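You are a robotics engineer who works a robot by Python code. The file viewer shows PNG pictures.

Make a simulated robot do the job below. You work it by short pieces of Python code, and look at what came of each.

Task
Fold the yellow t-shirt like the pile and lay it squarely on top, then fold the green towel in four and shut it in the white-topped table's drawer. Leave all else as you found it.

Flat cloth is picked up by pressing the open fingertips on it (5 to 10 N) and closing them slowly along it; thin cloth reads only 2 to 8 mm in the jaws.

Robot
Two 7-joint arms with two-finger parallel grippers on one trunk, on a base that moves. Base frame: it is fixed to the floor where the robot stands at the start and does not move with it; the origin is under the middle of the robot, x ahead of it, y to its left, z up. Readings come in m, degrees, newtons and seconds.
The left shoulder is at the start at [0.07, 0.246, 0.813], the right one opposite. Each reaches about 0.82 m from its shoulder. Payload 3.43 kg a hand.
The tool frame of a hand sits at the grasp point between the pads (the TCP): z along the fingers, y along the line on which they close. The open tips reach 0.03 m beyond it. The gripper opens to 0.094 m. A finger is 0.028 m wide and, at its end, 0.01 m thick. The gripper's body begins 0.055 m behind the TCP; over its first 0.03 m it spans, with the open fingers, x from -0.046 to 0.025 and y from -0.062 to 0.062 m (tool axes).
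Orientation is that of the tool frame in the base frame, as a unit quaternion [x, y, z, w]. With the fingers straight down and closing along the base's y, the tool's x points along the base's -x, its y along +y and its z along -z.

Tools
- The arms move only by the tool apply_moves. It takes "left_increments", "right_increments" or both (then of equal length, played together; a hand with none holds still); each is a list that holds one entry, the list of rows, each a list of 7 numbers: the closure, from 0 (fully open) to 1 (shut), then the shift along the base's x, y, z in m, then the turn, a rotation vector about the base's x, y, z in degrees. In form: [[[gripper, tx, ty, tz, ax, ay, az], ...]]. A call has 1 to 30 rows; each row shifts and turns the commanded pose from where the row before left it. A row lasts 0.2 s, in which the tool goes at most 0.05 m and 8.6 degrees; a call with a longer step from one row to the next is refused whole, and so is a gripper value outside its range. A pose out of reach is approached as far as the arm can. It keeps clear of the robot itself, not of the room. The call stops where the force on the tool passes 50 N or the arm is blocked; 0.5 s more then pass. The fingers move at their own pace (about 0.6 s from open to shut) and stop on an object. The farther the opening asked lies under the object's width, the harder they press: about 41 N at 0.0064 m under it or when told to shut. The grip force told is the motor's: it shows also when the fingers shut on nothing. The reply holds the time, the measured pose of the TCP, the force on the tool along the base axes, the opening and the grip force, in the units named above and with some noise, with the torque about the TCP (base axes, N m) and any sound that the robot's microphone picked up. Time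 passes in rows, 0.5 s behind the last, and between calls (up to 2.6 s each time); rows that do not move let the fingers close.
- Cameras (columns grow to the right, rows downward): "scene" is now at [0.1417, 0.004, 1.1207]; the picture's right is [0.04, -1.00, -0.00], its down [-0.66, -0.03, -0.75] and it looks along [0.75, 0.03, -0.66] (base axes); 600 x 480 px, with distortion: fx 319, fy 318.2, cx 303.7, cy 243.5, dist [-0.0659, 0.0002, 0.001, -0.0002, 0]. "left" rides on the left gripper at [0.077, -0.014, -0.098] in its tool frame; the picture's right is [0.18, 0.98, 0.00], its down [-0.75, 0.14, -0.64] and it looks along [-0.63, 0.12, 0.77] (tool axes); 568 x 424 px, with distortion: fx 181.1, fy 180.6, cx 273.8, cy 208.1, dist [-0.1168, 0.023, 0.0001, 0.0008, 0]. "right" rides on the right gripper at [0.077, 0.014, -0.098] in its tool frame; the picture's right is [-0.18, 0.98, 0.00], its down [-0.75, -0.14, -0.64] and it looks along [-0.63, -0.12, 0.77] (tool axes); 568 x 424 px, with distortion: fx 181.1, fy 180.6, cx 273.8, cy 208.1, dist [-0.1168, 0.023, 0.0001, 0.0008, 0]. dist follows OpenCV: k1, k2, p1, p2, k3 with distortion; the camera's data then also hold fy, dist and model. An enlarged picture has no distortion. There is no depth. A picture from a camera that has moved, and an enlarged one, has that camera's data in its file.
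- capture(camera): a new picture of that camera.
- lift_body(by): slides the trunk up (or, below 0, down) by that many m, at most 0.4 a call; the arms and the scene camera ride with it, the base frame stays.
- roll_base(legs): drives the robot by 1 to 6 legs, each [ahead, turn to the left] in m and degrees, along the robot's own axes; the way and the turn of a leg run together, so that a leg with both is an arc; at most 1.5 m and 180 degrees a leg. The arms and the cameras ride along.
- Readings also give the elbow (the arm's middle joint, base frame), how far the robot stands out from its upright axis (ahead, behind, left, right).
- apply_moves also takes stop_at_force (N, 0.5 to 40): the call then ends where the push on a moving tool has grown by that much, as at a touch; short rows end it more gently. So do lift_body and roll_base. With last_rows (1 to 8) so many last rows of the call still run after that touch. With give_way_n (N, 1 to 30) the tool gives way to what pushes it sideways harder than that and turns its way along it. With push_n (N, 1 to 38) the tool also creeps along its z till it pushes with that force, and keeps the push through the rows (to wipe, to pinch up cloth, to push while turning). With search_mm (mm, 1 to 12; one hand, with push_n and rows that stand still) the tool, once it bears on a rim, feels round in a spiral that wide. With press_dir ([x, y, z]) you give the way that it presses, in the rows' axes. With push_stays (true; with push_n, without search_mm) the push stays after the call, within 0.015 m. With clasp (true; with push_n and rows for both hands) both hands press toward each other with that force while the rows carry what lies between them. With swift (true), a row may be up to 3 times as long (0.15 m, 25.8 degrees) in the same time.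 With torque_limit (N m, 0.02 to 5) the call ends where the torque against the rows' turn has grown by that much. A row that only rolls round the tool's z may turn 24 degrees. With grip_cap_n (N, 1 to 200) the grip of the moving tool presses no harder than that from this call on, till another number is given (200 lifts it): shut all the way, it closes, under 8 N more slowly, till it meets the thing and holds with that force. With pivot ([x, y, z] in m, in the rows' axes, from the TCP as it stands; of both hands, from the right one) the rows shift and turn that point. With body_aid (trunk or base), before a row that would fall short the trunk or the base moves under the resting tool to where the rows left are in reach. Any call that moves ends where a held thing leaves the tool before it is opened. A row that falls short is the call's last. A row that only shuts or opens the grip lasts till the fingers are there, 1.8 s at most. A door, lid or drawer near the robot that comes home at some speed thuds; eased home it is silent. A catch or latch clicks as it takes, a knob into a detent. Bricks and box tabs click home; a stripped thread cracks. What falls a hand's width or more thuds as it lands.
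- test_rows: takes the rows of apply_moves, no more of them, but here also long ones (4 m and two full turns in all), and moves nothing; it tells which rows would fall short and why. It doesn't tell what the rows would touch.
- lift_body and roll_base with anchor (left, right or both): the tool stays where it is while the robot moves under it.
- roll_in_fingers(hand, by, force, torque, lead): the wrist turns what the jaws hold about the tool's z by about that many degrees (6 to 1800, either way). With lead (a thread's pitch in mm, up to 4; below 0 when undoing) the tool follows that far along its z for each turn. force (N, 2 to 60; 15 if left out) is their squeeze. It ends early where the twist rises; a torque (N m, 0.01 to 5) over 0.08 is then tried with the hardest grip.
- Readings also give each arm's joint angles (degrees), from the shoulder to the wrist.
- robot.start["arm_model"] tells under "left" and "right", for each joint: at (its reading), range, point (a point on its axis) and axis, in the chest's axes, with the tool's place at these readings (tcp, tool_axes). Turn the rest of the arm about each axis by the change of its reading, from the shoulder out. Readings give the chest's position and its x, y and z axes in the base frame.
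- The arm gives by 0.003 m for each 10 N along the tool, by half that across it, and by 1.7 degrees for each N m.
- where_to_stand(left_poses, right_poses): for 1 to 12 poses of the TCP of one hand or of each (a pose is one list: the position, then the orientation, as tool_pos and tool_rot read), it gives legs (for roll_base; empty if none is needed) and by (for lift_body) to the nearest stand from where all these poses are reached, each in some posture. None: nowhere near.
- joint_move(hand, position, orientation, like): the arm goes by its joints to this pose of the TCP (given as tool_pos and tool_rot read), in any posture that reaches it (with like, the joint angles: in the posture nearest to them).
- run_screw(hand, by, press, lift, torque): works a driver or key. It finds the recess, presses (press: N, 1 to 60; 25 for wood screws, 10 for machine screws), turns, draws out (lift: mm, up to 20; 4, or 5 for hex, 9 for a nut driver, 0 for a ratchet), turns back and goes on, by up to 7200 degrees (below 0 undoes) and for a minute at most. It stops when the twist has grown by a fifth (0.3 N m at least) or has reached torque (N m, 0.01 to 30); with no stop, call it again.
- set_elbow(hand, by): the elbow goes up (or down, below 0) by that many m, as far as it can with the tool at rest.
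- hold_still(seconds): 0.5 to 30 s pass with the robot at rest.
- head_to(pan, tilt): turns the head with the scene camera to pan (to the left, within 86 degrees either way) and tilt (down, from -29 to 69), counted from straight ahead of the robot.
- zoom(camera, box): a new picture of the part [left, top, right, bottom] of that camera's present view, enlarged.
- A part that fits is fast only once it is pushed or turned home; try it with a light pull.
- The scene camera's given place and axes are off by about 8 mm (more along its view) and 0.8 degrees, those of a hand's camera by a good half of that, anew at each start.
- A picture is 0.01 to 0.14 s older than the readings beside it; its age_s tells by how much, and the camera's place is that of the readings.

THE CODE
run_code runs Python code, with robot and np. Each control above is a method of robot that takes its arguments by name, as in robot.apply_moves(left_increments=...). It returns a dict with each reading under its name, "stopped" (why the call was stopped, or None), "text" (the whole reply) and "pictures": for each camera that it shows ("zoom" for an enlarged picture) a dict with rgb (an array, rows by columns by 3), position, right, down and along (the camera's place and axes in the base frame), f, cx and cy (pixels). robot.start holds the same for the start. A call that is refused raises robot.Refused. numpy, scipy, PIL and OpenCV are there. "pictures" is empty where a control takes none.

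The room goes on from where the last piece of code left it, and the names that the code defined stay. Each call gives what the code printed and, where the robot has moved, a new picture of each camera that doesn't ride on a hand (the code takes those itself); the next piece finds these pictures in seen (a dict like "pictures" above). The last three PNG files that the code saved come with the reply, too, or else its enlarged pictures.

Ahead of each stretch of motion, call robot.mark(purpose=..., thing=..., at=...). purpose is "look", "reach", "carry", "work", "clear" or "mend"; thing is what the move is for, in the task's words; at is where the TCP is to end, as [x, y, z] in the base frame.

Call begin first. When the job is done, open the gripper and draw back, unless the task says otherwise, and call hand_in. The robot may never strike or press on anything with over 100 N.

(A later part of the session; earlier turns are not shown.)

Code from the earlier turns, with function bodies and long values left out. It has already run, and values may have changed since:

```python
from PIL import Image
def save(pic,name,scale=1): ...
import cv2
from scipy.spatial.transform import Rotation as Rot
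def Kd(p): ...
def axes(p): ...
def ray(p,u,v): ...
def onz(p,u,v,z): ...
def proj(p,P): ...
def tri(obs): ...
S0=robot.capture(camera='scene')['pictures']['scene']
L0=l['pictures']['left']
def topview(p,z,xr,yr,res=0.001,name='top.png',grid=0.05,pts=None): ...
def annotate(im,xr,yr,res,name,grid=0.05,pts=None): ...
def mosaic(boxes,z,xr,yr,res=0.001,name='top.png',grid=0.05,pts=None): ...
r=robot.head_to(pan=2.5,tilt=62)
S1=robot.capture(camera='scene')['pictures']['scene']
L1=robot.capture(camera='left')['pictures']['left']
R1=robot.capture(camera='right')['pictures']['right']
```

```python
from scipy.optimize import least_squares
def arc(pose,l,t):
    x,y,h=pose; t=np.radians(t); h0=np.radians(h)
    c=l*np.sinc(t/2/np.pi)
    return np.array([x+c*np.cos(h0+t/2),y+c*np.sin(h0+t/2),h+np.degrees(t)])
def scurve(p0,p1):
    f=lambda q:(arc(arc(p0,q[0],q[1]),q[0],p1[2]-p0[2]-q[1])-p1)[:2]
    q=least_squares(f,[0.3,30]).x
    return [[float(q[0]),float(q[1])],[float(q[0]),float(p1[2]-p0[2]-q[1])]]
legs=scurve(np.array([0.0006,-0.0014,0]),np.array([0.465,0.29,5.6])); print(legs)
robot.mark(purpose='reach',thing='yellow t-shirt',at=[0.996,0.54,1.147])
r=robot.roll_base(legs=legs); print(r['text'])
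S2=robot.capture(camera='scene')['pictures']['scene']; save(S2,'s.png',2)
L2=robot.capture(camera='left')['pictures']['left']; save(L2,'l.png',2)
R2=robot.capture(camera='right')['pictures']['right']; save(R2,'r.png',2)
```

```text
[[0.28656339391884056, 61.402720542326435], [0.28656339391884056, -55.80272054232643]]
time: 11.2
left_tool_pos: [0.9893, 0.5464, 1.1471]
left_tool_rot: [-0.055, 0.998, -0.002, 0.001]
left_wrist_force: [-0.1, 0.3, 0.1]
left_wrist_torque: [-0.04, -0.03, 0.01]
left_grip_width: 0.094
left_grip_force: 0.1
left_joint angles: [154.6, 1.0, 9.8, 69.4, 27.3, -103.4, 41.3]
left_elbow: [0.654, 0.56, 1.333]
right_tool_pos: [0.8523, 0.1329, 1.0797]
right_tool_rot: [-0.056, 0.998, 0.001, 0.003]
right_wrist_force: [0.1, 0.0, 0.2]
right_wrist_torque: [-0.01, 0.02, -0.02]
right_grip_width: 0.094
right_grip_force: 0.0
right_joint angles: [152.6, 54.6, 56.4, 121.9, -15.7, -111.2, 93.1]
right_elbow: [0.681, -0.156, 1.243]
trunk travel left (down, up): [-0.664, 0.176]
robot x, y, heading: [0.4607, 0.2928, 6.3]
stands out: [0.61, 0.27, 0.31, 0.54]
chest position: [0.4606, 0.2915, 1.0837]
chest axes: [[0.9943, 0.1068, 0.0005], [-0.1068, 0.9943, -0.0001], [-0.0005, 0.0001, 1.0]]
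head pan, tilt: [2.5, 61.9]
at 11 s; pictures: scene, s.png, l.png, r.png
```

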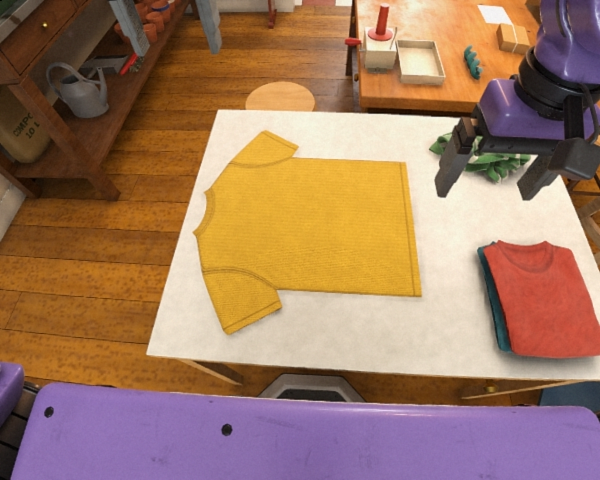

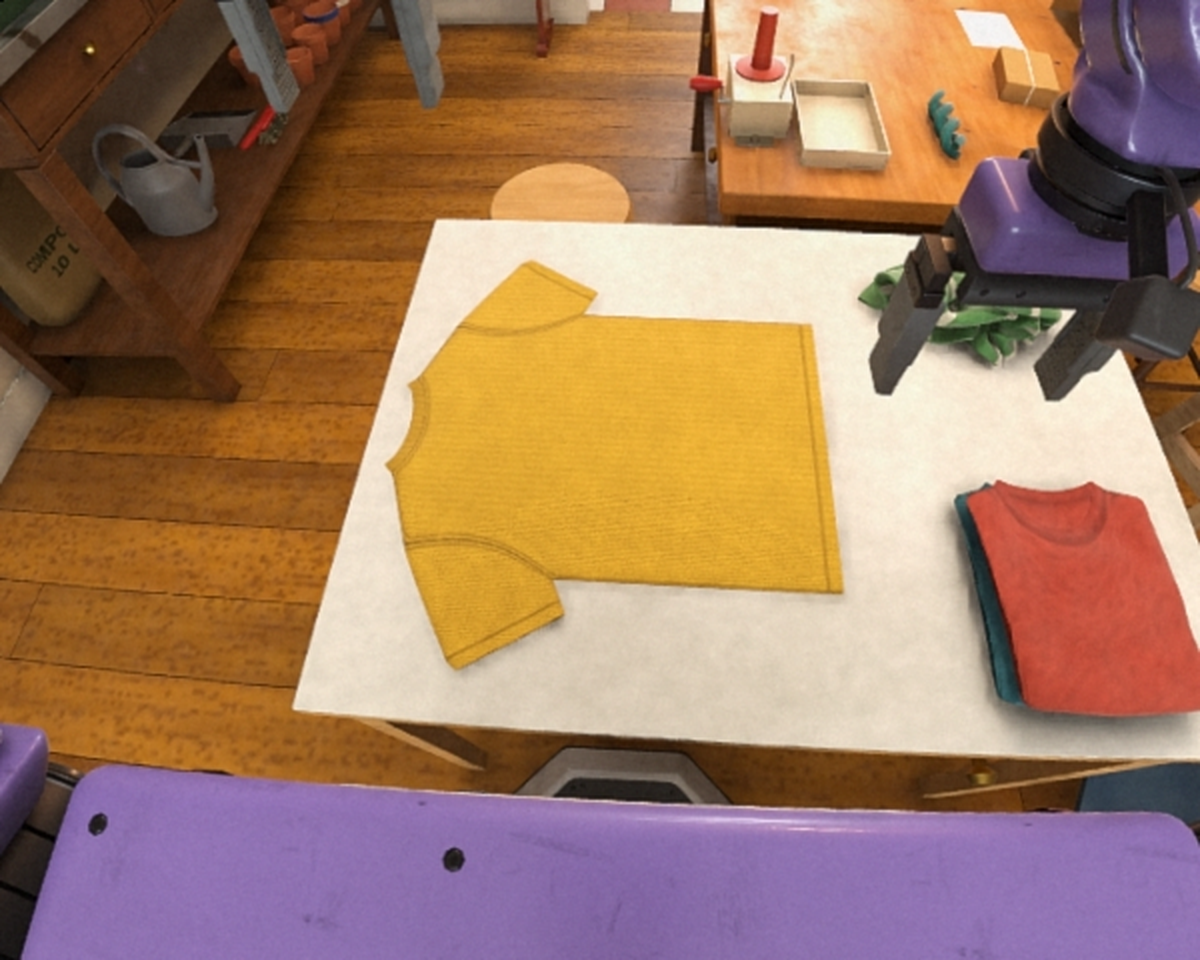

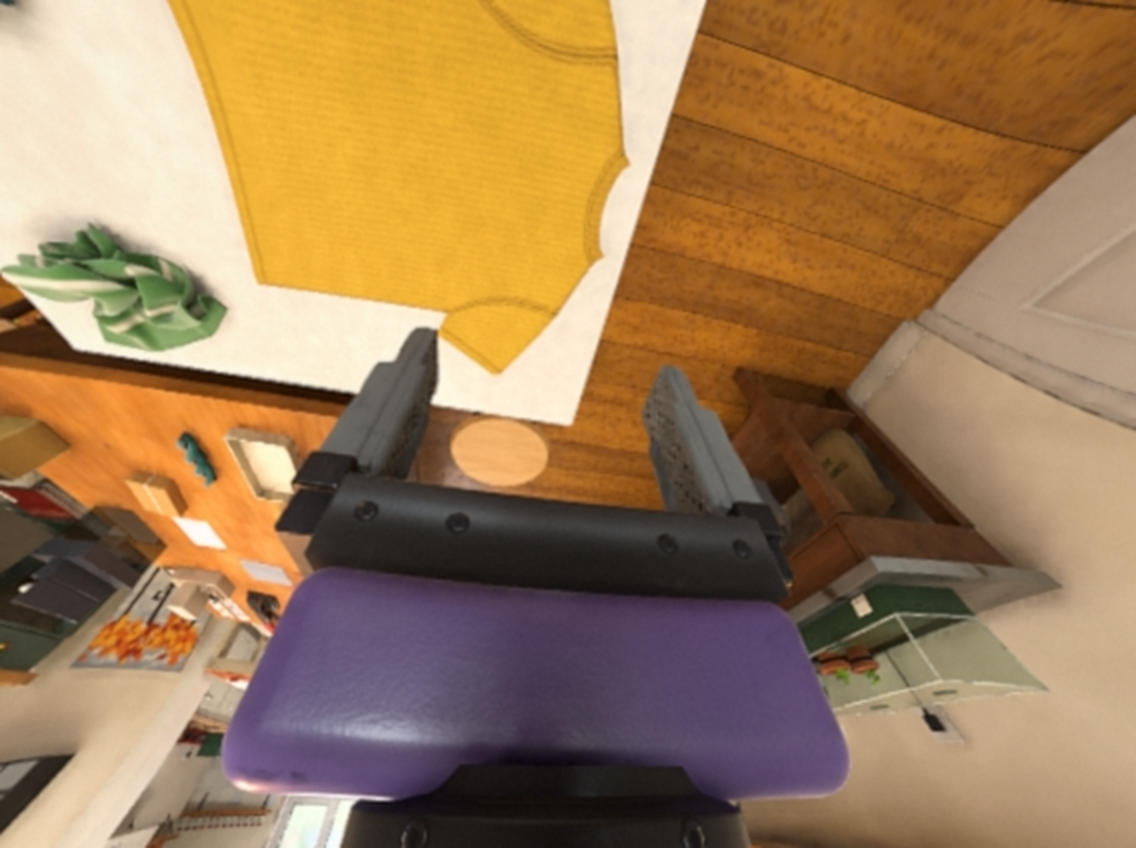

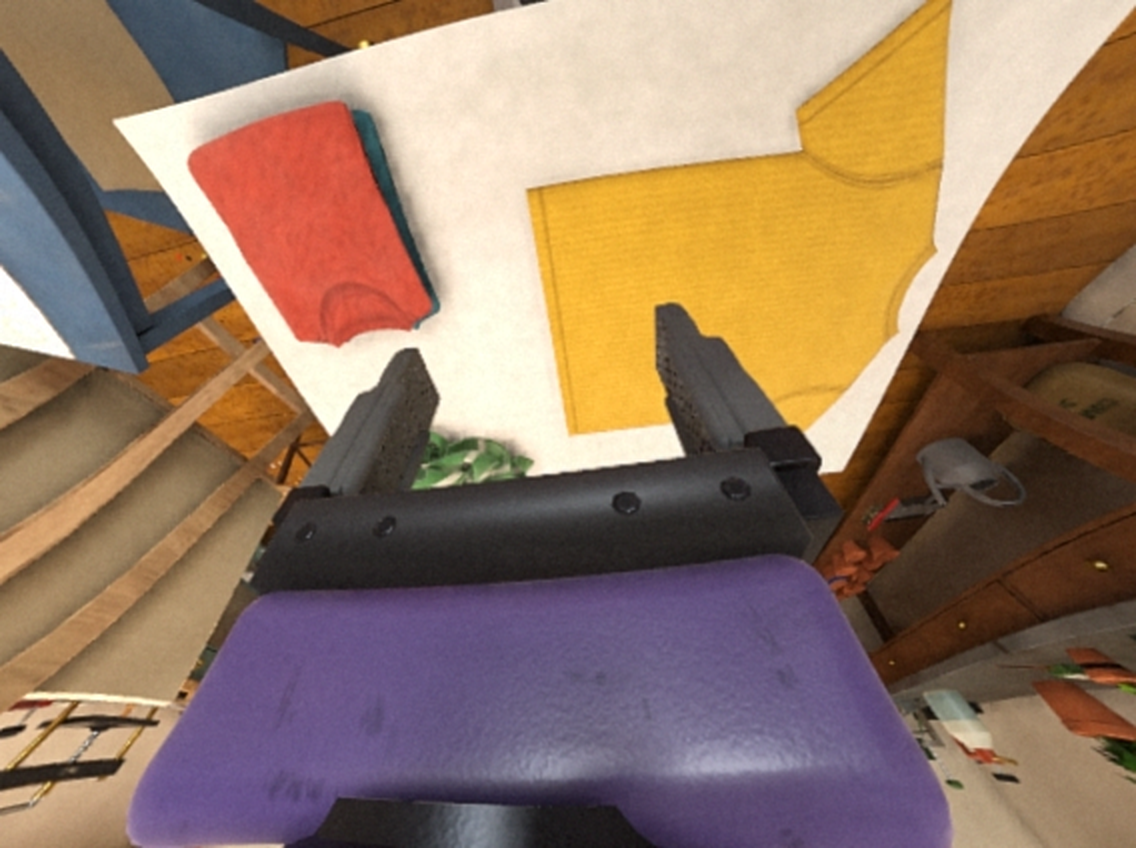

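```python
OBS=[('s',S0,dict(A=(59,445),B=(929,415),D=(778,208),H1=(550,351),H2=(557,246),N1=(196,325),N2=(229,290),T1=(205,410))),
('s',S1,dict(A=(163,360),B=(870,328),D=(777,54),H1=(557,257),H2=(557,114),N1=(235,224),N2=(255,178),T1=(277,324),T2=(353,96),U1=(356,287),U2=(399,109),P1=(352,269))),
('s',S2,dict(A=(293,709),C=(436,219),H1=(843,592),H2=(811,325),N1=(386,465),N2=(408,385),T1=(454,670),T2=(531,261),U1=(565,614),U2=(598,293),P1=(554,579),P2=(585,315))),
('l',L0,dict(A=(934,443))),('l',L1,dict(A=(804,327),B=(212,281),H1=(474,377),T1=(710,345))),
('l',L2,dict(C=(573,425),H2=(258,283),N1=(629,163),N2=(603,258),T2=(498,374),P2=(447,312))),
('r',R1,dict(B=(521,441),T1=(996,371))),
('r',R2,dict(B=(113,121),C=(843,470),H1=(527,189),H2=(569,435),N1=(936,252),N2=(898,335),U1=(796,113),P1=(802,151)))]
names=sorted({k for _,_,d in OBS for k in d})
def corr(p,e):
    q=dict(p); A=axes(p); A2=A@Rot.from_rotvec(e[3:]).as_matrix()
    q['position']=np.array(p['position'])+A@e[:3]; q['right'],q['down'],q['along']=A2.T; return q
def BA(zt=None,extra=None):
    X0=[]
    for n in names:
        for c,p,d in OBS[::-1]:
            if n in d: X0.append(onz(p,d[n][0]/2,d[n][1]/2,0.72)[:2]); break
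    def f(q):
        E=dict(s=q[:6],l=q[6:12],r=q[12:18]); z=q[18]; X=q[19:].reshape(-1,2); res=[]
        for c,p,d in OBS:
            pc=corr(p,E[c])
            P=[[*X[names.index(n)],z+(0 if n in 'ABCD' else 0.003)] for n in d]
            res+=list(((proj(pc,P)-(np.array(list(d.values()))/2-0.25))/0.5).ravel())
        res+=list(E['s'][:3]/0.006)+list(E['s'][3:]/0.01)
        for c in 'lr': res+=list(E[c][:3]/0.003)+list(E[c][3:]/0.006)
        if zt: res.append((z-zt)/0.001)
        if extra: res+=extra(E)
        return np.array(res)
    s=least_squares(f,np.r_[np.zeros(18),0.72,np.ravel(X0)],loss='soft_l1'); q=s.x
    return dict(s=q[:6],l=q[6:12],r=q[12:18]),q[18],dict(zip(names,q[19:].reshape(-1,2))),s
E,ZT,PT,s_=BA(); print(E,ZT,np.sqrt(np.mean(s_.fun**2)))
for n in PT: print(n,PT[n])
def tips(rd,h,w=None):
    p=np.array(rd[h+'_tool_pos']);R=Rot.from_quat(rd[h+'_tool_rot']).as_matrix(); w=rd[h+'_grip_width']
    return [p+R@np.array([0,s*(w/2+0.005),0.03]) for s in(1,-1)]
for h in('left','right'): print(h,proj(corr(S2,E['s']),tips(r,h))*2+.5,proj(S2,tips(r,h))*2+.5)
for h in('left','right'): print(h,proj(corr(S0,E['s']),tips(robot.start,h))*2+.5)
```

```text
{'s': array([ 0.0034, -0.0016,  0.0029,  0.0142, -0.0169,  0.0066]), 'l': array([-0.0017, -0.0004, -0.0096,  0.0003, -0.0068,  0.0094]), 'r': array([ 0.0035,  0.001 , -0.0006, -0.0028, -0.0049, -0.0045])} 0.7396004344186107 0.8351220831034699
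A [0.6352 0.6261]
B [ 0.7149 -0.3041]
C [1.3292 0.6891]
D [ 1.4108 -0.2496]
H1 [0.8283 0.1142]
H2 [1.1878 0.1456]
N1 [0.908  0.6201]
N2 [1.0241 0.6311]
P1 [0.8008 0.4048]
P2 [1.1638 0.4355]
T1 [0.696  0.4829]
T2 [1.2543 0.5276]
U1 [0.7669 0.3879]
U2 [1.2057 0.426 ]
left [[286.74   102.4934]
 [431.4178  97.4688]] [[281.3456  86.3536]
 [427.7446  83.3668]]
right [[ 878.3814  377.678 ]
 [1044.0563  383.9888]] [[ 870.8706  369.2282]
 [1033.1389  377.1316]]
left [[328.669  404.373 ]
 [456.6783 405.1946]]
right [[ 876.5074  667.3645]
 [1040.9411  669.4137]]
at 11 s; pictures: none, as the robot has not moved
```

```python
def fbox(rd,h):
    p=np.array(rd[h+'_tool_pos']);R=Rot.from_quat(rd[h+'_tool_rot']).as_matrix(); w=rd[h+'_grip_width']
    return np.array([p+R@np.array([x,s*(w/2+t),0.03]) for s in(1,-1) for x in(-0.01,0.01) for t in (0,0.01)])
def drawpts(p,P,name,sc=2,e=None):
    im=cv2.resize(p['rgb'],None,fx=sc,fy=sc,interpolation=cv2.INTER_CUBIC)
    for u in proj(p if e is None else corr(p,e),P): cv2.circle(im,(int((u[0]+.5)*sc),int((u[1]+.5)*sc)),3,(255,0,255),-1)
    Image.fromarray(im).save(name)
ZA=robot.zoom(camera='scene',box=[125,0,235,70])['pictures']['zoom']
ZB=robot.zoom(camera='scene',box=[425,140,545,220])['pictures']['zoom']
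print({k:v for k,v in ZA.items() if k!='rgb'})
def corrz(zp,p,e):
    A=axes(p); Rw=A@Rot.from_rotvec(e[3:]).as_matrix()@A.T
    q=dict(zp); q['position']=np.array(zp['position'])+A@e[:3]; q['right'],q['down'],q['along']=(Rw@axes(zp)).T; return q
drawpts(corrz(ZA,S2,E['s']),fbox(r,'left'),'z1.png'); drawpts(corrz(ZB,S2,E['s']),fbox(r,'right'),'z2.png')
```

```text
{'position': array([0.5787, 0.3074, 1.3565]), 'right': array([ 0.1507, -0.9886,  0.0001]), 'down': array([-0.8722, -0.133 , -0.4708]), 'along': array([ 0.4654,  0.0708, -0.8823]), 'f': 1574.8, 'cx': 947.8, 'cy': 1328.4, 'age_s': 0.041}
at 11 s; pictures: z1.png, z2.png
```

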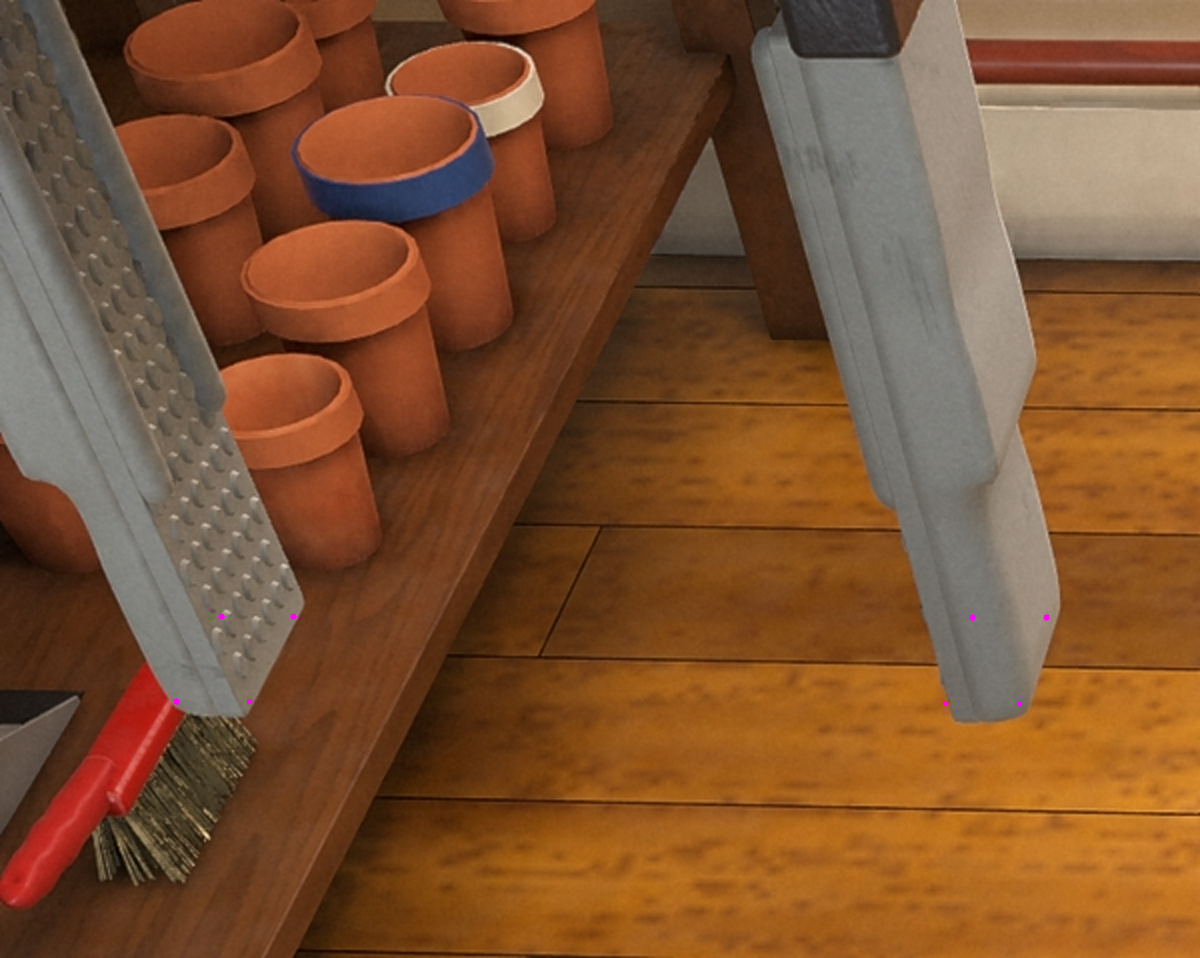

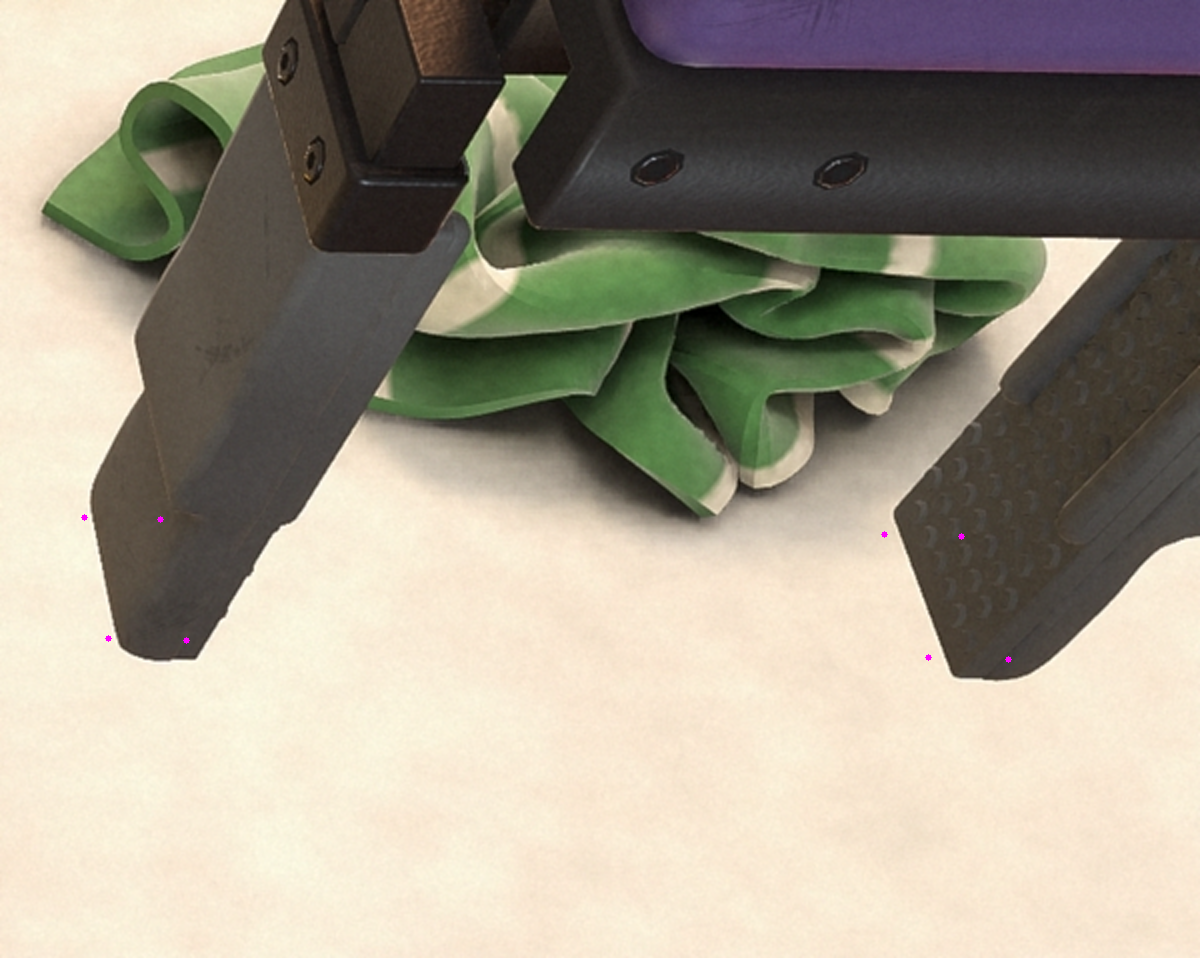

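```python
EK=dict(scene='s',left='l',right='r')
def cap(c): return corr(robot.capture(camera=c)['pictures'][c],E[EK[c]])
def zoom(c,box): 
    zp=robot.zoom(camera=c,box=[int(b) for b in box])['pictures']['zoom']; return corrz(zp,zp,E[EK[c]])
def boxfor(p,P,m=10):
    u=proj(p,P); H,W=p['rgb'].shape[:2]
    return [max(0,u[:,0].min()-m),max(0,u[:,1].min()-m),min(W,u[:,0].max()+m),min(H,u[:,1].max()+m)]
def top(z,xr,yr,res=0.001,name='top.png',grid=0.05,pts=None,n=2,cam='scene'):
    p=cap(cam); base=topview(p,z,xr,yr,res,None)
    xs=np.linspace(*xr,n+1); ys=np.linspace(*yr,n+1)
    for i in range(n):
      for j in range(n):
        b=boxfor(p,[[x,y,z] for x in xs[i:i+2] for y in ys[j:j+2]],4)
        if b[2]-b[0]<10 or b[3]-b[1]<10: continue
        zz=zoom(cam,b); im=topview(zz,z,xr,yr,res,None)
        w=dict(zz); w['rgb']=np.full_like(zz['rgb'],255)
        m=cv2.erode((topview(w,z,xr,yr,res,None)[...,0]>254).astype(np.uint8),np.ones((5,5)))>0
        base[m]=im[m]
    return annotate(base,xr,yr,res,name,grid,pts)
h2=lambda a:(a[0]/2-.25,a[1]/2-.25)
cS0,cS1,cS2,cR2,cL2=corr(S0,E['s']),corr(S1,E['s']),corr(S2,E['s']),corr(R2,E['r']),corr(L2,E['l'])
print(tri([(cS1,*h2((746,177))),(cS2,*h2((1091,482))),(cR2,*h2((337,347)))]))
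print(tri([(cS1,*h2((674,180))),(cS2,*h2((999,480))),(cR2,*h2((412,330)))]))
_=topview(cR2,0.775,(0.65,1.1),(-0.35,0.1),0.0006,'z1.png')
_=top(0.775,(0.65,1.1),(-0.35,0.1),0.0006,'z2.png',n=1)
# arm model
AM=robot.start['arm_model']
def fk(h,q,full=False):
    m=AM[h]; T=np.eye(4); pts=[]
    for i in range(7):
        a=np.array(m['axis'][i]); a=a/np.linalg.norm(a); p=np.array(m['point'][i])
        pts.append(T[:3,:3]@p+T[:3,3])
        Ri=Rot.from_rotvec(a*np.radians(q[i]-m['at'][i])).as_matrix(); Ti=np.eye(4); Ti[:3,:3]=Ri; Ti[:3,3]=p-Ri@p; T=T@Ti
    P=T[:3,:3]@np.array(m['tcp'])+T[:3,3]; Rm=T[:3,:3]@np.array(m['tool_axes']).T
    return (P,Rm,np.array(pts)) if full else (P,Rm)
for h in('left','right'):
    P,Rm=fk(h,r[h+'_joint angles']); C=np.array(r['chest axes']).T
    print(C@P+r['chest position'],r[h+'_tool_pos'],Rot.from_matrix(C@Rm).as_quat())
    print(max(np.linalg.norm(fk(h,[0,0,0,a,0,0,0],True)[2][5]-fk(h,[0]*7,True)[2][1]) for a in range(2,40)))
```

```text
(array([ 0.9817, -0.1542,  0.769 ]), [0.00023970739008425141, 0.0017702750416270382, 0.0015798876920870583])
(array([ 0.9675, -0.0466,  0.7706]), [0.0010240787983126086, 0.00116689800042343, 0.002155499523660904])
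[0.9892 0.5466 1.1414] [0.9893, 0.5464, 1.1471] [-0.0545  0.9985 -0.0005  0.0008]
0.6268350164868625
[0.8521 0.1327 1.0736] [0.8523, 0.1329, 1.0797] [-0.0557  0.9984  0.0002  0.0027]
0.6268497874182032
at 11 s; pictures: z1.png, z2.png
```

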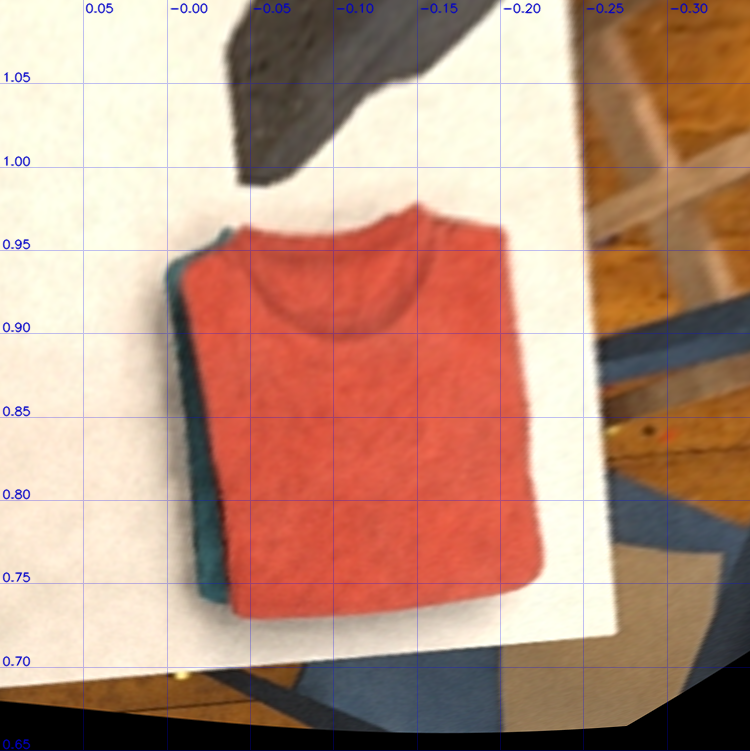

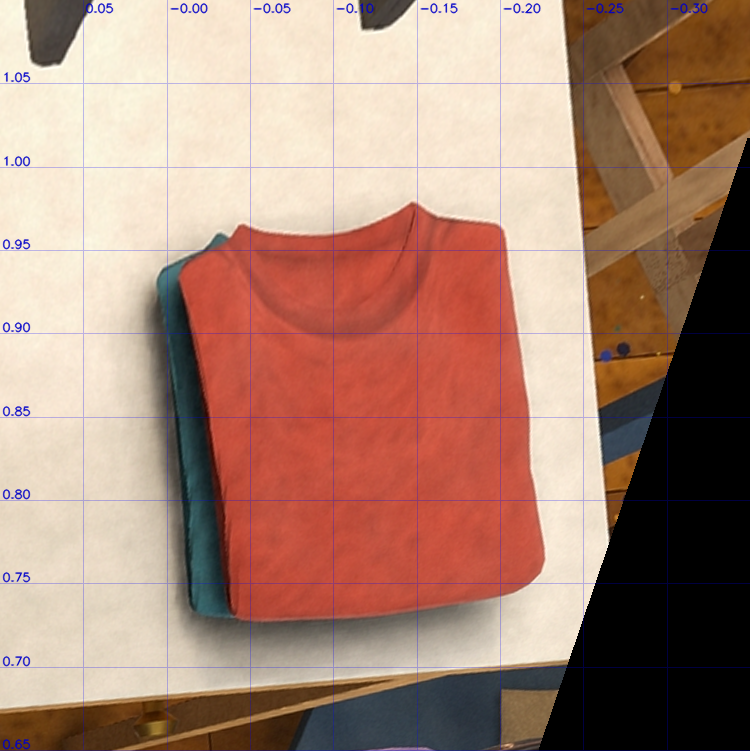

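```python
from scipy.interpolate import CubicSpline, PchipInterpolator
from scipy.spatial.transform import Slerp, RotationSpline
ST={'r':r,'g':{'left':0.0,'right':0.0}}
def pose(h):
    rd=ST['r']; return np.array(rd[h+'_tool_pos']),Rot.from_quat(rd[h+'_tool_rot'])
RD=Rot.from_quat([0,1,0,0])
def ori(yaw,tilt=0,tdir=0):
    # fingers down, turned by yaw; then leaned by tilt so that the fingers point toward heading tdir
    t=np.radians(tdir); ax=np.array([np.sin(t),-np.cos(t),0])
    return Rot.from_rotvec(ax*np.radians(tilt))*Rot.from_euler('z',yaw,degrees=True)*RD
def G(w): return float(np.clip(1-w/0.094,0,1))
def tcp(tip,R): return np.array(tip,float)-R.apply([0,0,0.03])
def tip(h):
    p,R=pose(h); return p+R.apply([0,0,0.03])
def path(h,wps,n,ease=True,ts=None,start=None):
    # wps: list of (tip position, Rot, closure); returns n rows
    p0,R0_=pose(h); g0=ST['g'][h]; t0=tip(h)
    if start is not None: t0,R0_,g0=start; p0=tcp(t0,R0_)
    P=np.array([t0]+[w[0] for w in wps],float); Rs=Rot.concatenate([R0_]+[w[1] for w in wps]); Gs=[g0]+[w[2] for w in wps]
    if ts is None:
        d=np.maximum(np.linalg.norm(np.diff(P,axis=0),axis=1)/0.05,np.degrees((Rs[1:]*Rs[:-1].inv()).magnitude())/8.6)+1e-3
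        ts=np.r_[0,np.cumsum(d)]/d.sum()
    else: ts=np.r_[0,ts]/ts[-1]
    s=np.linspace(0,1,n+1)
    if ease:
        v=np.minimum(1,np.minimum(np.arange(n)+0.7,n-np.arange(n)-0.3)/min(3,max(1,n/4))); s=np.r_[0,np.cumsum(v)]/v.sum()
    s=np.clip(s,0,1); ts[-1]=1
    Pi=PchipInterpolator(ts,P)(s); Ri=Slerp(ts,Rs)(s); gi=np.interp(s,ts,Gs)
    T=Pi-Ri.apply([0,0,0.03])
    return [[float(np.clip(gi[i+1],0,1)),*map(float,T[i+1]-T[i]),*map(float,np.degrees((Ri[i+1]*Ri[i].inv()).as_rotvec()))] for i in range(n)]
def mx(rows): a=np.array(rows); return np.linalg.norm(a[:,1:4],axis=1).max().round(4),np.linalg.norm(a[:,4:],axis=1).max().round(2)
def show(rd=None):
    rd=rd or ST['r']
    print('t',rd['time'],'stopped:',rd['stopped'])
    for h in('left','right'):
        print(h,'tip',tip(h),'F',rd[h+'_wrist_force'],'w',rd[h+'_grip_width'],'gf',rd[h+'_grip_force'],'q',rd[h+'_joint angles'],'elb',rd[h+'_elbow'])
    print('base',rd['robot x, y, heading'],'chest z',rd['chest position'][2])
    skip=('left_','right_','time','trunk travel','robot x','stands out','chest','head pan')
    for ln in rd['text'].split('\n'):
        if not ln.startswith(skip): print('>>',ln)
def go(L=None,R=None,quiet=False,**kw):
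    a={}
    if L is not None: a['left_increments']=[L]
    if R is not None: a['right_increments']=[R]
    rd=robot.apply_moves(**a,**kw); ST['r']=rd
    if L is not None: ST['g']['left']=L[-1][0]
    if R is not None: ST['g']['right']=R[-1][0]
    if not quiet or rd['stopped']: show()
    return rd
def test(L=None,R=None):
    a={}
    if L is not None: a['left_increments']=[L]; print('L',mx(L))
    if R is not None: a['right_increments']=[R]; print('R',mx(R))
    print(robot.test_rows(**a)['text'])
def still(h,n,g=None): return [[ST['g'][h] if g is None else g,0,0,0,0,0,0] for _ in range(n)]
O=(PT['N1']+PT['N2'])/2; U=(PT['H1']+PT['H2'])/2-O; print(np.linalg.norm(U)); U/=np.linalg.norm(U); V=np.array([-U[1],U[0]]); YAW=np.degrees(np.arctan2(V[1],V[0])); print(YAW)
ZT=0.74
def W(u,v,h=0): return np.r_[O+u*U+v*V,ZT+h]
def UV(p): d=np.array(p[:2])-O; return np.array([d@U,d@V])
for n in PT: print(n,UV(PT[n]))
RL=ori(YAW-90); RR=ori(YAW+90)
wl,wr=0.05,0.045
Lr=path('left',[(W(0.14,-0.20,0.10),ori(YAW-80),G(wl)),(W(0.14,-0.228,0.03),RL,G(wl))],18)
Rr=path('right',[(W(0.478,-0.15,0.10),ori(YAW+80),G(wr)),(W(0.478,-0.15,0.03),RR,G(wr))],18)
test(Lr,Rr)
```

```text
0.49747608411921285
4.8473338328087765
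A [-0.0285 -0.3296]
B [ 0.9052 -0.3288]
C [-0.0325  0.3673]
D [0.9096 0.3692]
H1 [ 0.4979 -0.1805]
H2 [0.497  0.1805]
N1 [ 0.0006 -0.0583]
N2 [-0.0006  0.0583]
P1 [ 0.2061 -0.1833]
P2 [0.2061 0.181 ]
T1 [ 0.1194 -0.2812]
T2 [0.1221 0.279 ]
U1 [ 0.2201 -0.2185]
U2 [0.2191 0.222 ]
L (np.float64(0.0321), np.float64(6.13))
R (np.float64(0.0306), np.float64(5.87))
every row is in reach
at 11 s; pictures: scene
```

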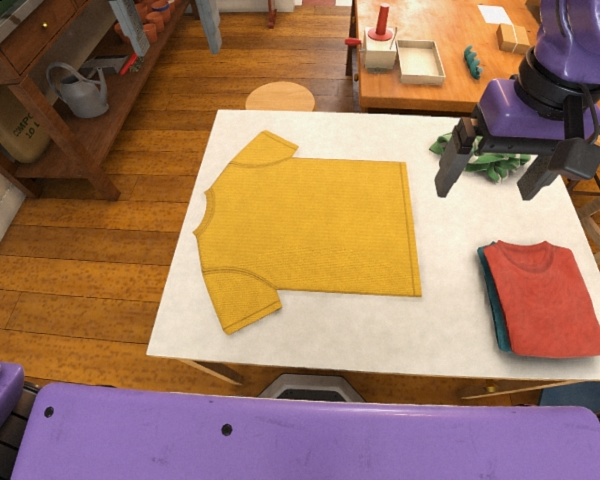

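```python
robot.mark(purpose='reach',thing='yellow t-shirt',at=list(map(float,W(0.14,-0.228,0.03))))
go(Lr,Rr)
L3=cap('left');R3=cap('right'); save(L3,'l.png',2); save(R3,'r.png',2)
```

```text
t 15.3 stopped: None
left tip [0.751  0.4669 0.7691] F [0.4, 0.3, 0.6] w 0.0491 gf 0.0 q [147.6, -4.2, 21.5, 139.5, -39.6, -13.5, -25.0] elb [0.684, 0.531, 1.312]
right tip [0.8577 0.1366 0.7696] F [0.2, -0.1, 0.3] w 0.0446 gf 0.0 q [101.3, 59.0, 60.4, 128.8, -73.7, -84.2, 5.1] elb [0.752, -0.161, 1.103]
base [0.4606, 0.2928, 6.3] chest z 1.0838
>> left joints allow a turn about the tool's z of: [190.0, -140.0]
>> right joints allow a turn about the tool's z of: [170.0, -180.0]
at 15 s; pictures: scene, l.png, r.png
```

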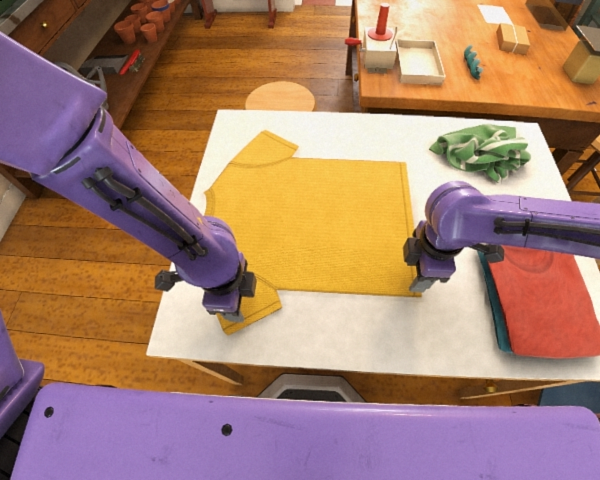

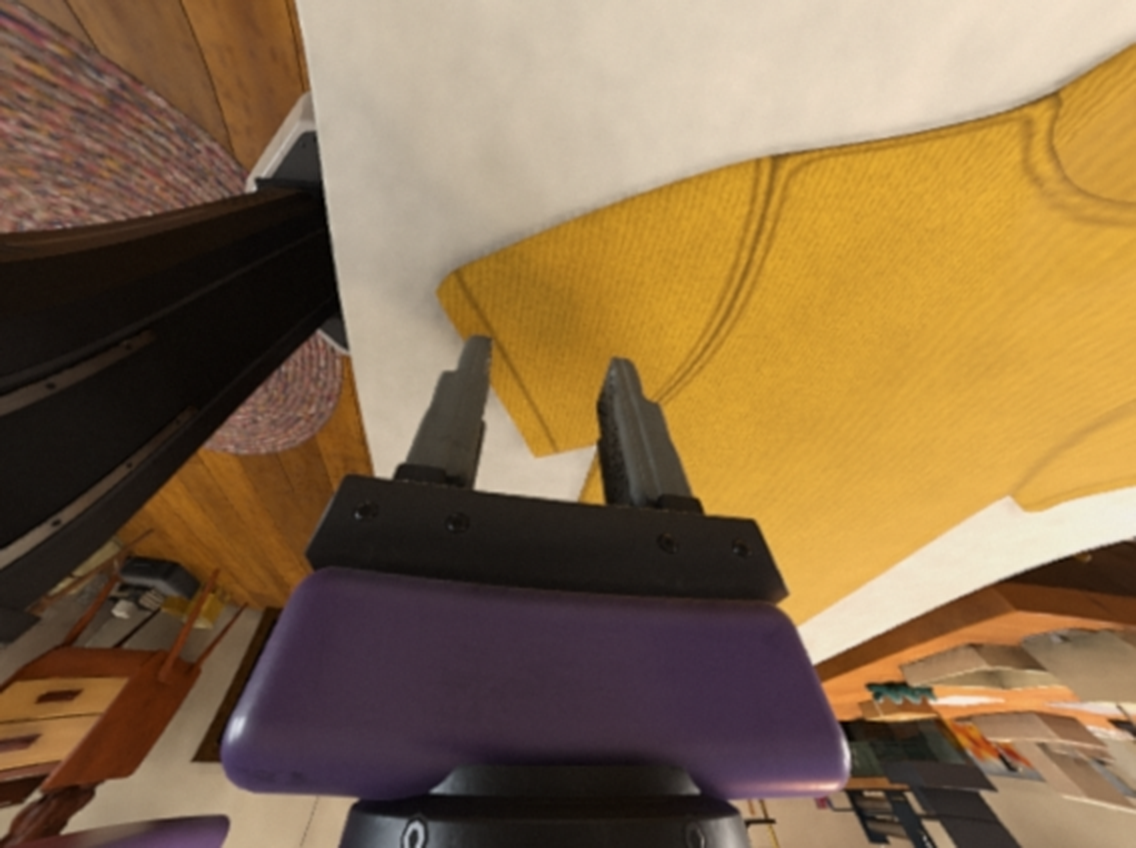

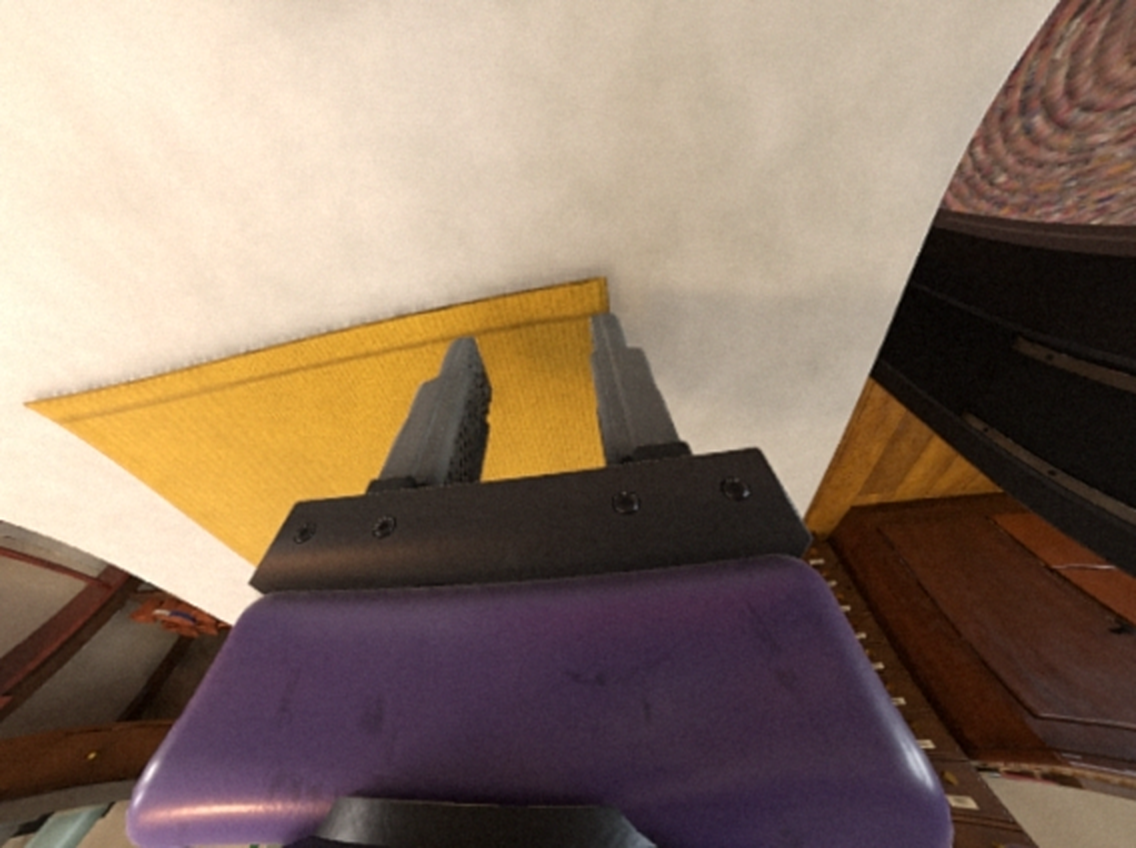

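```python
print(tri([(R3,*h2((607,277))),(cS2,*h2((843,592))),(cR2,*h2((527,189)))]))
print(tri([(R3,*h2((22,403))),(cS2,*h2((811,325)))]))
print(tri([(L3,*h2((535,457))),(cS2,*h2((565,614))),(cR2,*h2((796,113)))]))
print(UV(onz(R3,*h2((607,277)),0.743)),UV(onz(L3,*h2((535,457)),0.743)),UV(onz(L3,*h2((437,291)),0.743)))
for px in [(200,204),(10,236),(300,335),(100,510)]:
    o,d=ray(L3,*h2(px)); print('L',UV(o),np.degrees(np.arctan2(d[:2]@V,d[:2]@U)))
for px in [(1000,218),(1130,230),(900,405),(1100,550)]:
    o,d=ray(R3,*h2(px)); print('R',UV(o),np.degrees(np.arctan2(d[:2]@V,d[:2]@U)))
print(UV([0.4606,0.2928]))
```

```text
(array([0.8275, 0.1147, 0.7443]), [0.0007623065757884515, 0.0008674756601159545, 0.001549318941990687])
(array([1.1843, 0.1453, 0.7481]), [0.0017805415519196372, 0.001780541551919528])
(array([0.7646, 0.3861, 0.7462]), [0.0033577431005873356, 0.0007916781370698842, 0.0027667581890581366])
[ 0.4973 -0.1806] [ 0.2251 -0.2239] [ 0.1249 -0.2846]
L [ 0.0575 -0.2451] -73.77678005416577
L [ 0.0575 -0.2451] -73.47400609582968
L [ 0.0575 -0.2451] -47.915051399777504
L [ 0.0575 -0.2451] -48.97896705342099
R [ 0.5535 -0.166 ] -106.49611386098543
R [ 0.5535 -0.166 ] -106.71833792876433
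R [ 0.5535 -0.166 ] -130.28409486181428
R [ 0.5535 -0.166 ] -129.47420889427747
[ 0.2889 -0.5318]
at 15 s; pictures: none, as the robot has not moved
```

```python
Lr=path('left',[(W(0.145,-0.231,0.008),RL,G(wl))],3,ease=False)+still('left',7)
Rr=path('right',[(W(0.478,-0.149,0.008),RR,G(wr))],3,ease=False)+still('right',7)
go(Lr[:3],Rr[:3],quiet=True)
go(Lr[3:],Rr[3:],push_n=7)
L3=cap('left');R3=cap('right'); save(L3,'l.png',2); save(R3,'r.png',2)
```

```text
t 17.9 stopped: None
left tip [0.748  0.4617 0.7426] F [0.0, 0.9, 8.1] w 0.0491 gf 0.6 q [143.1, -11.1, 20.8, 137.3, -40.6, -7.3, -24.0] elb [0.702, 0.499, 1.293]
right tip [0.8579 0.1363 0.7434] F [0.1, -0.4, 6.9] w 0.0446 gf 0.0 q [98.3, 57.5, 58.6, 127.0, -79.0, -80.3, 4.8] elb [0.758, -0.156, 1.094]
base [0.4606, 0.2928, 6.3] chest z 1.0838
>> left joints allow a turn about the tool's z of: [190.0, -80.0]
>> right joints allow a turn about the tool's z of: [170.0, -180.0]
at 18 s; pictures: scene, l.png, r.png
```

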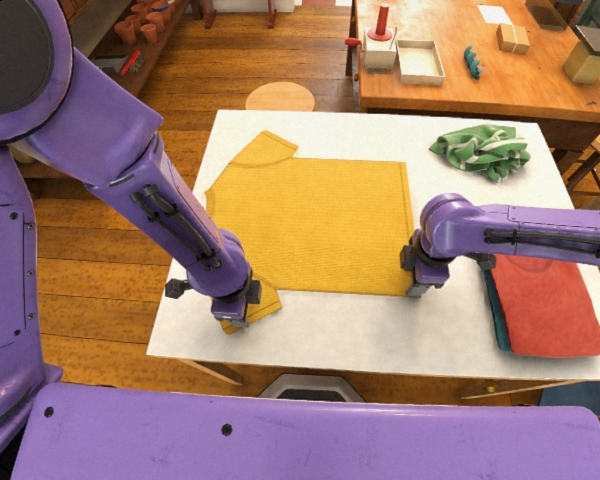

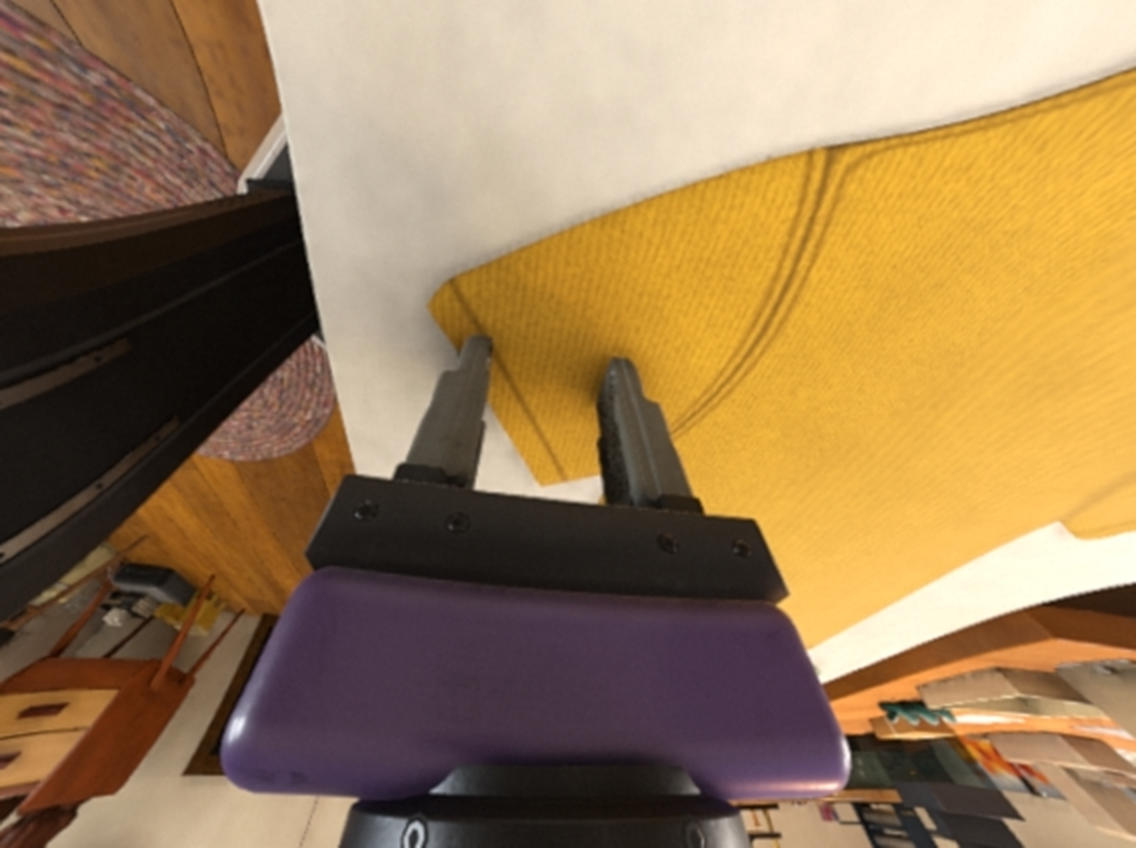

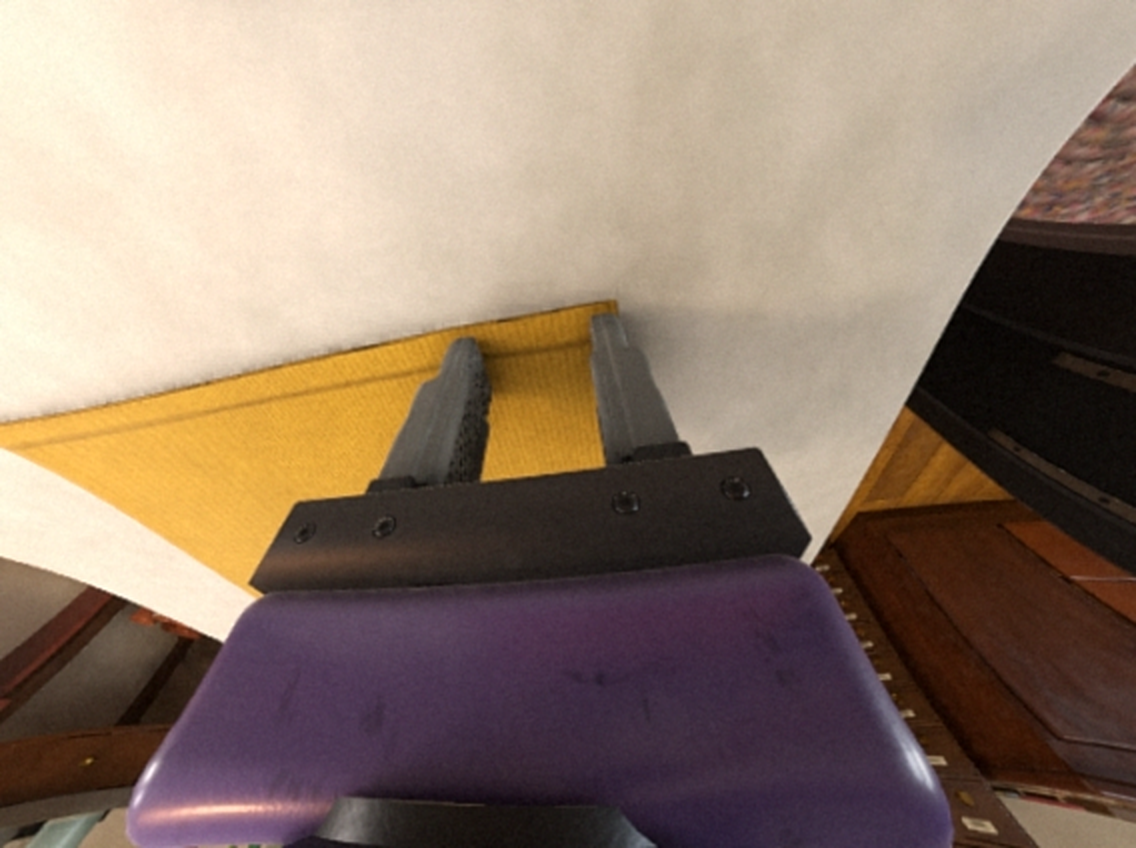

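```python
def pinch_rows(h,shift,n=9):
    g0=ST['g'][h]; s=np.array(shift,float)/n
    return [[float(g0+(1-g0)*(i+1)/n),*map(float,s),0,0,0] for i in range(n)]+[[1,0,0,0,0,0,0]]*2
V3=np.r_[V,0];U3=np.r_[U,0]
robot.mark(purpose='reach',thing='yellow t-shirt',at=list(map(float,W(0.145,-0.21,0.033))))
go(pinch_rows('left',V3*0.021),pinch_rows('right',V3*0.019),push_n=7)
L3=cap('left');R3=cap('right'); save(L3,'l.png',2); save(R3,'r.png',2)
save(zoom('scene',[180,200,460,360]),'z.png',2)
```

```text
t 20.5 stopped: None
left tip [0.7672 0.4634 0.7427] F [-1.8, 0.1, 5.4] w 0.0047 gf 5.0 q [140.9, -7.5, 19.9, 133.7, -40.3, -11.7, -25.3] elb [0.71, 0.518, 1.288]
right tip [0.8752 0.1384 0.7435] F [-2.3, -0.1, 7.9] w 0.004 gf 41.5 q [98.4, 55.7, 59.0, 123.5, -77.5, -79.6, 2.5] elb [0.764, -0.15, 1.096]
base [0.4606, 0.2928, 6.3] chest z 1.0838
>> left joints allow a turn about the tool's z of: [190.0, -100.0]
>> right joints allow a turn about the tool's z of: [170.0, -170.0]
at 20 s; pictures: scene, l.png, r.png, z.png
```

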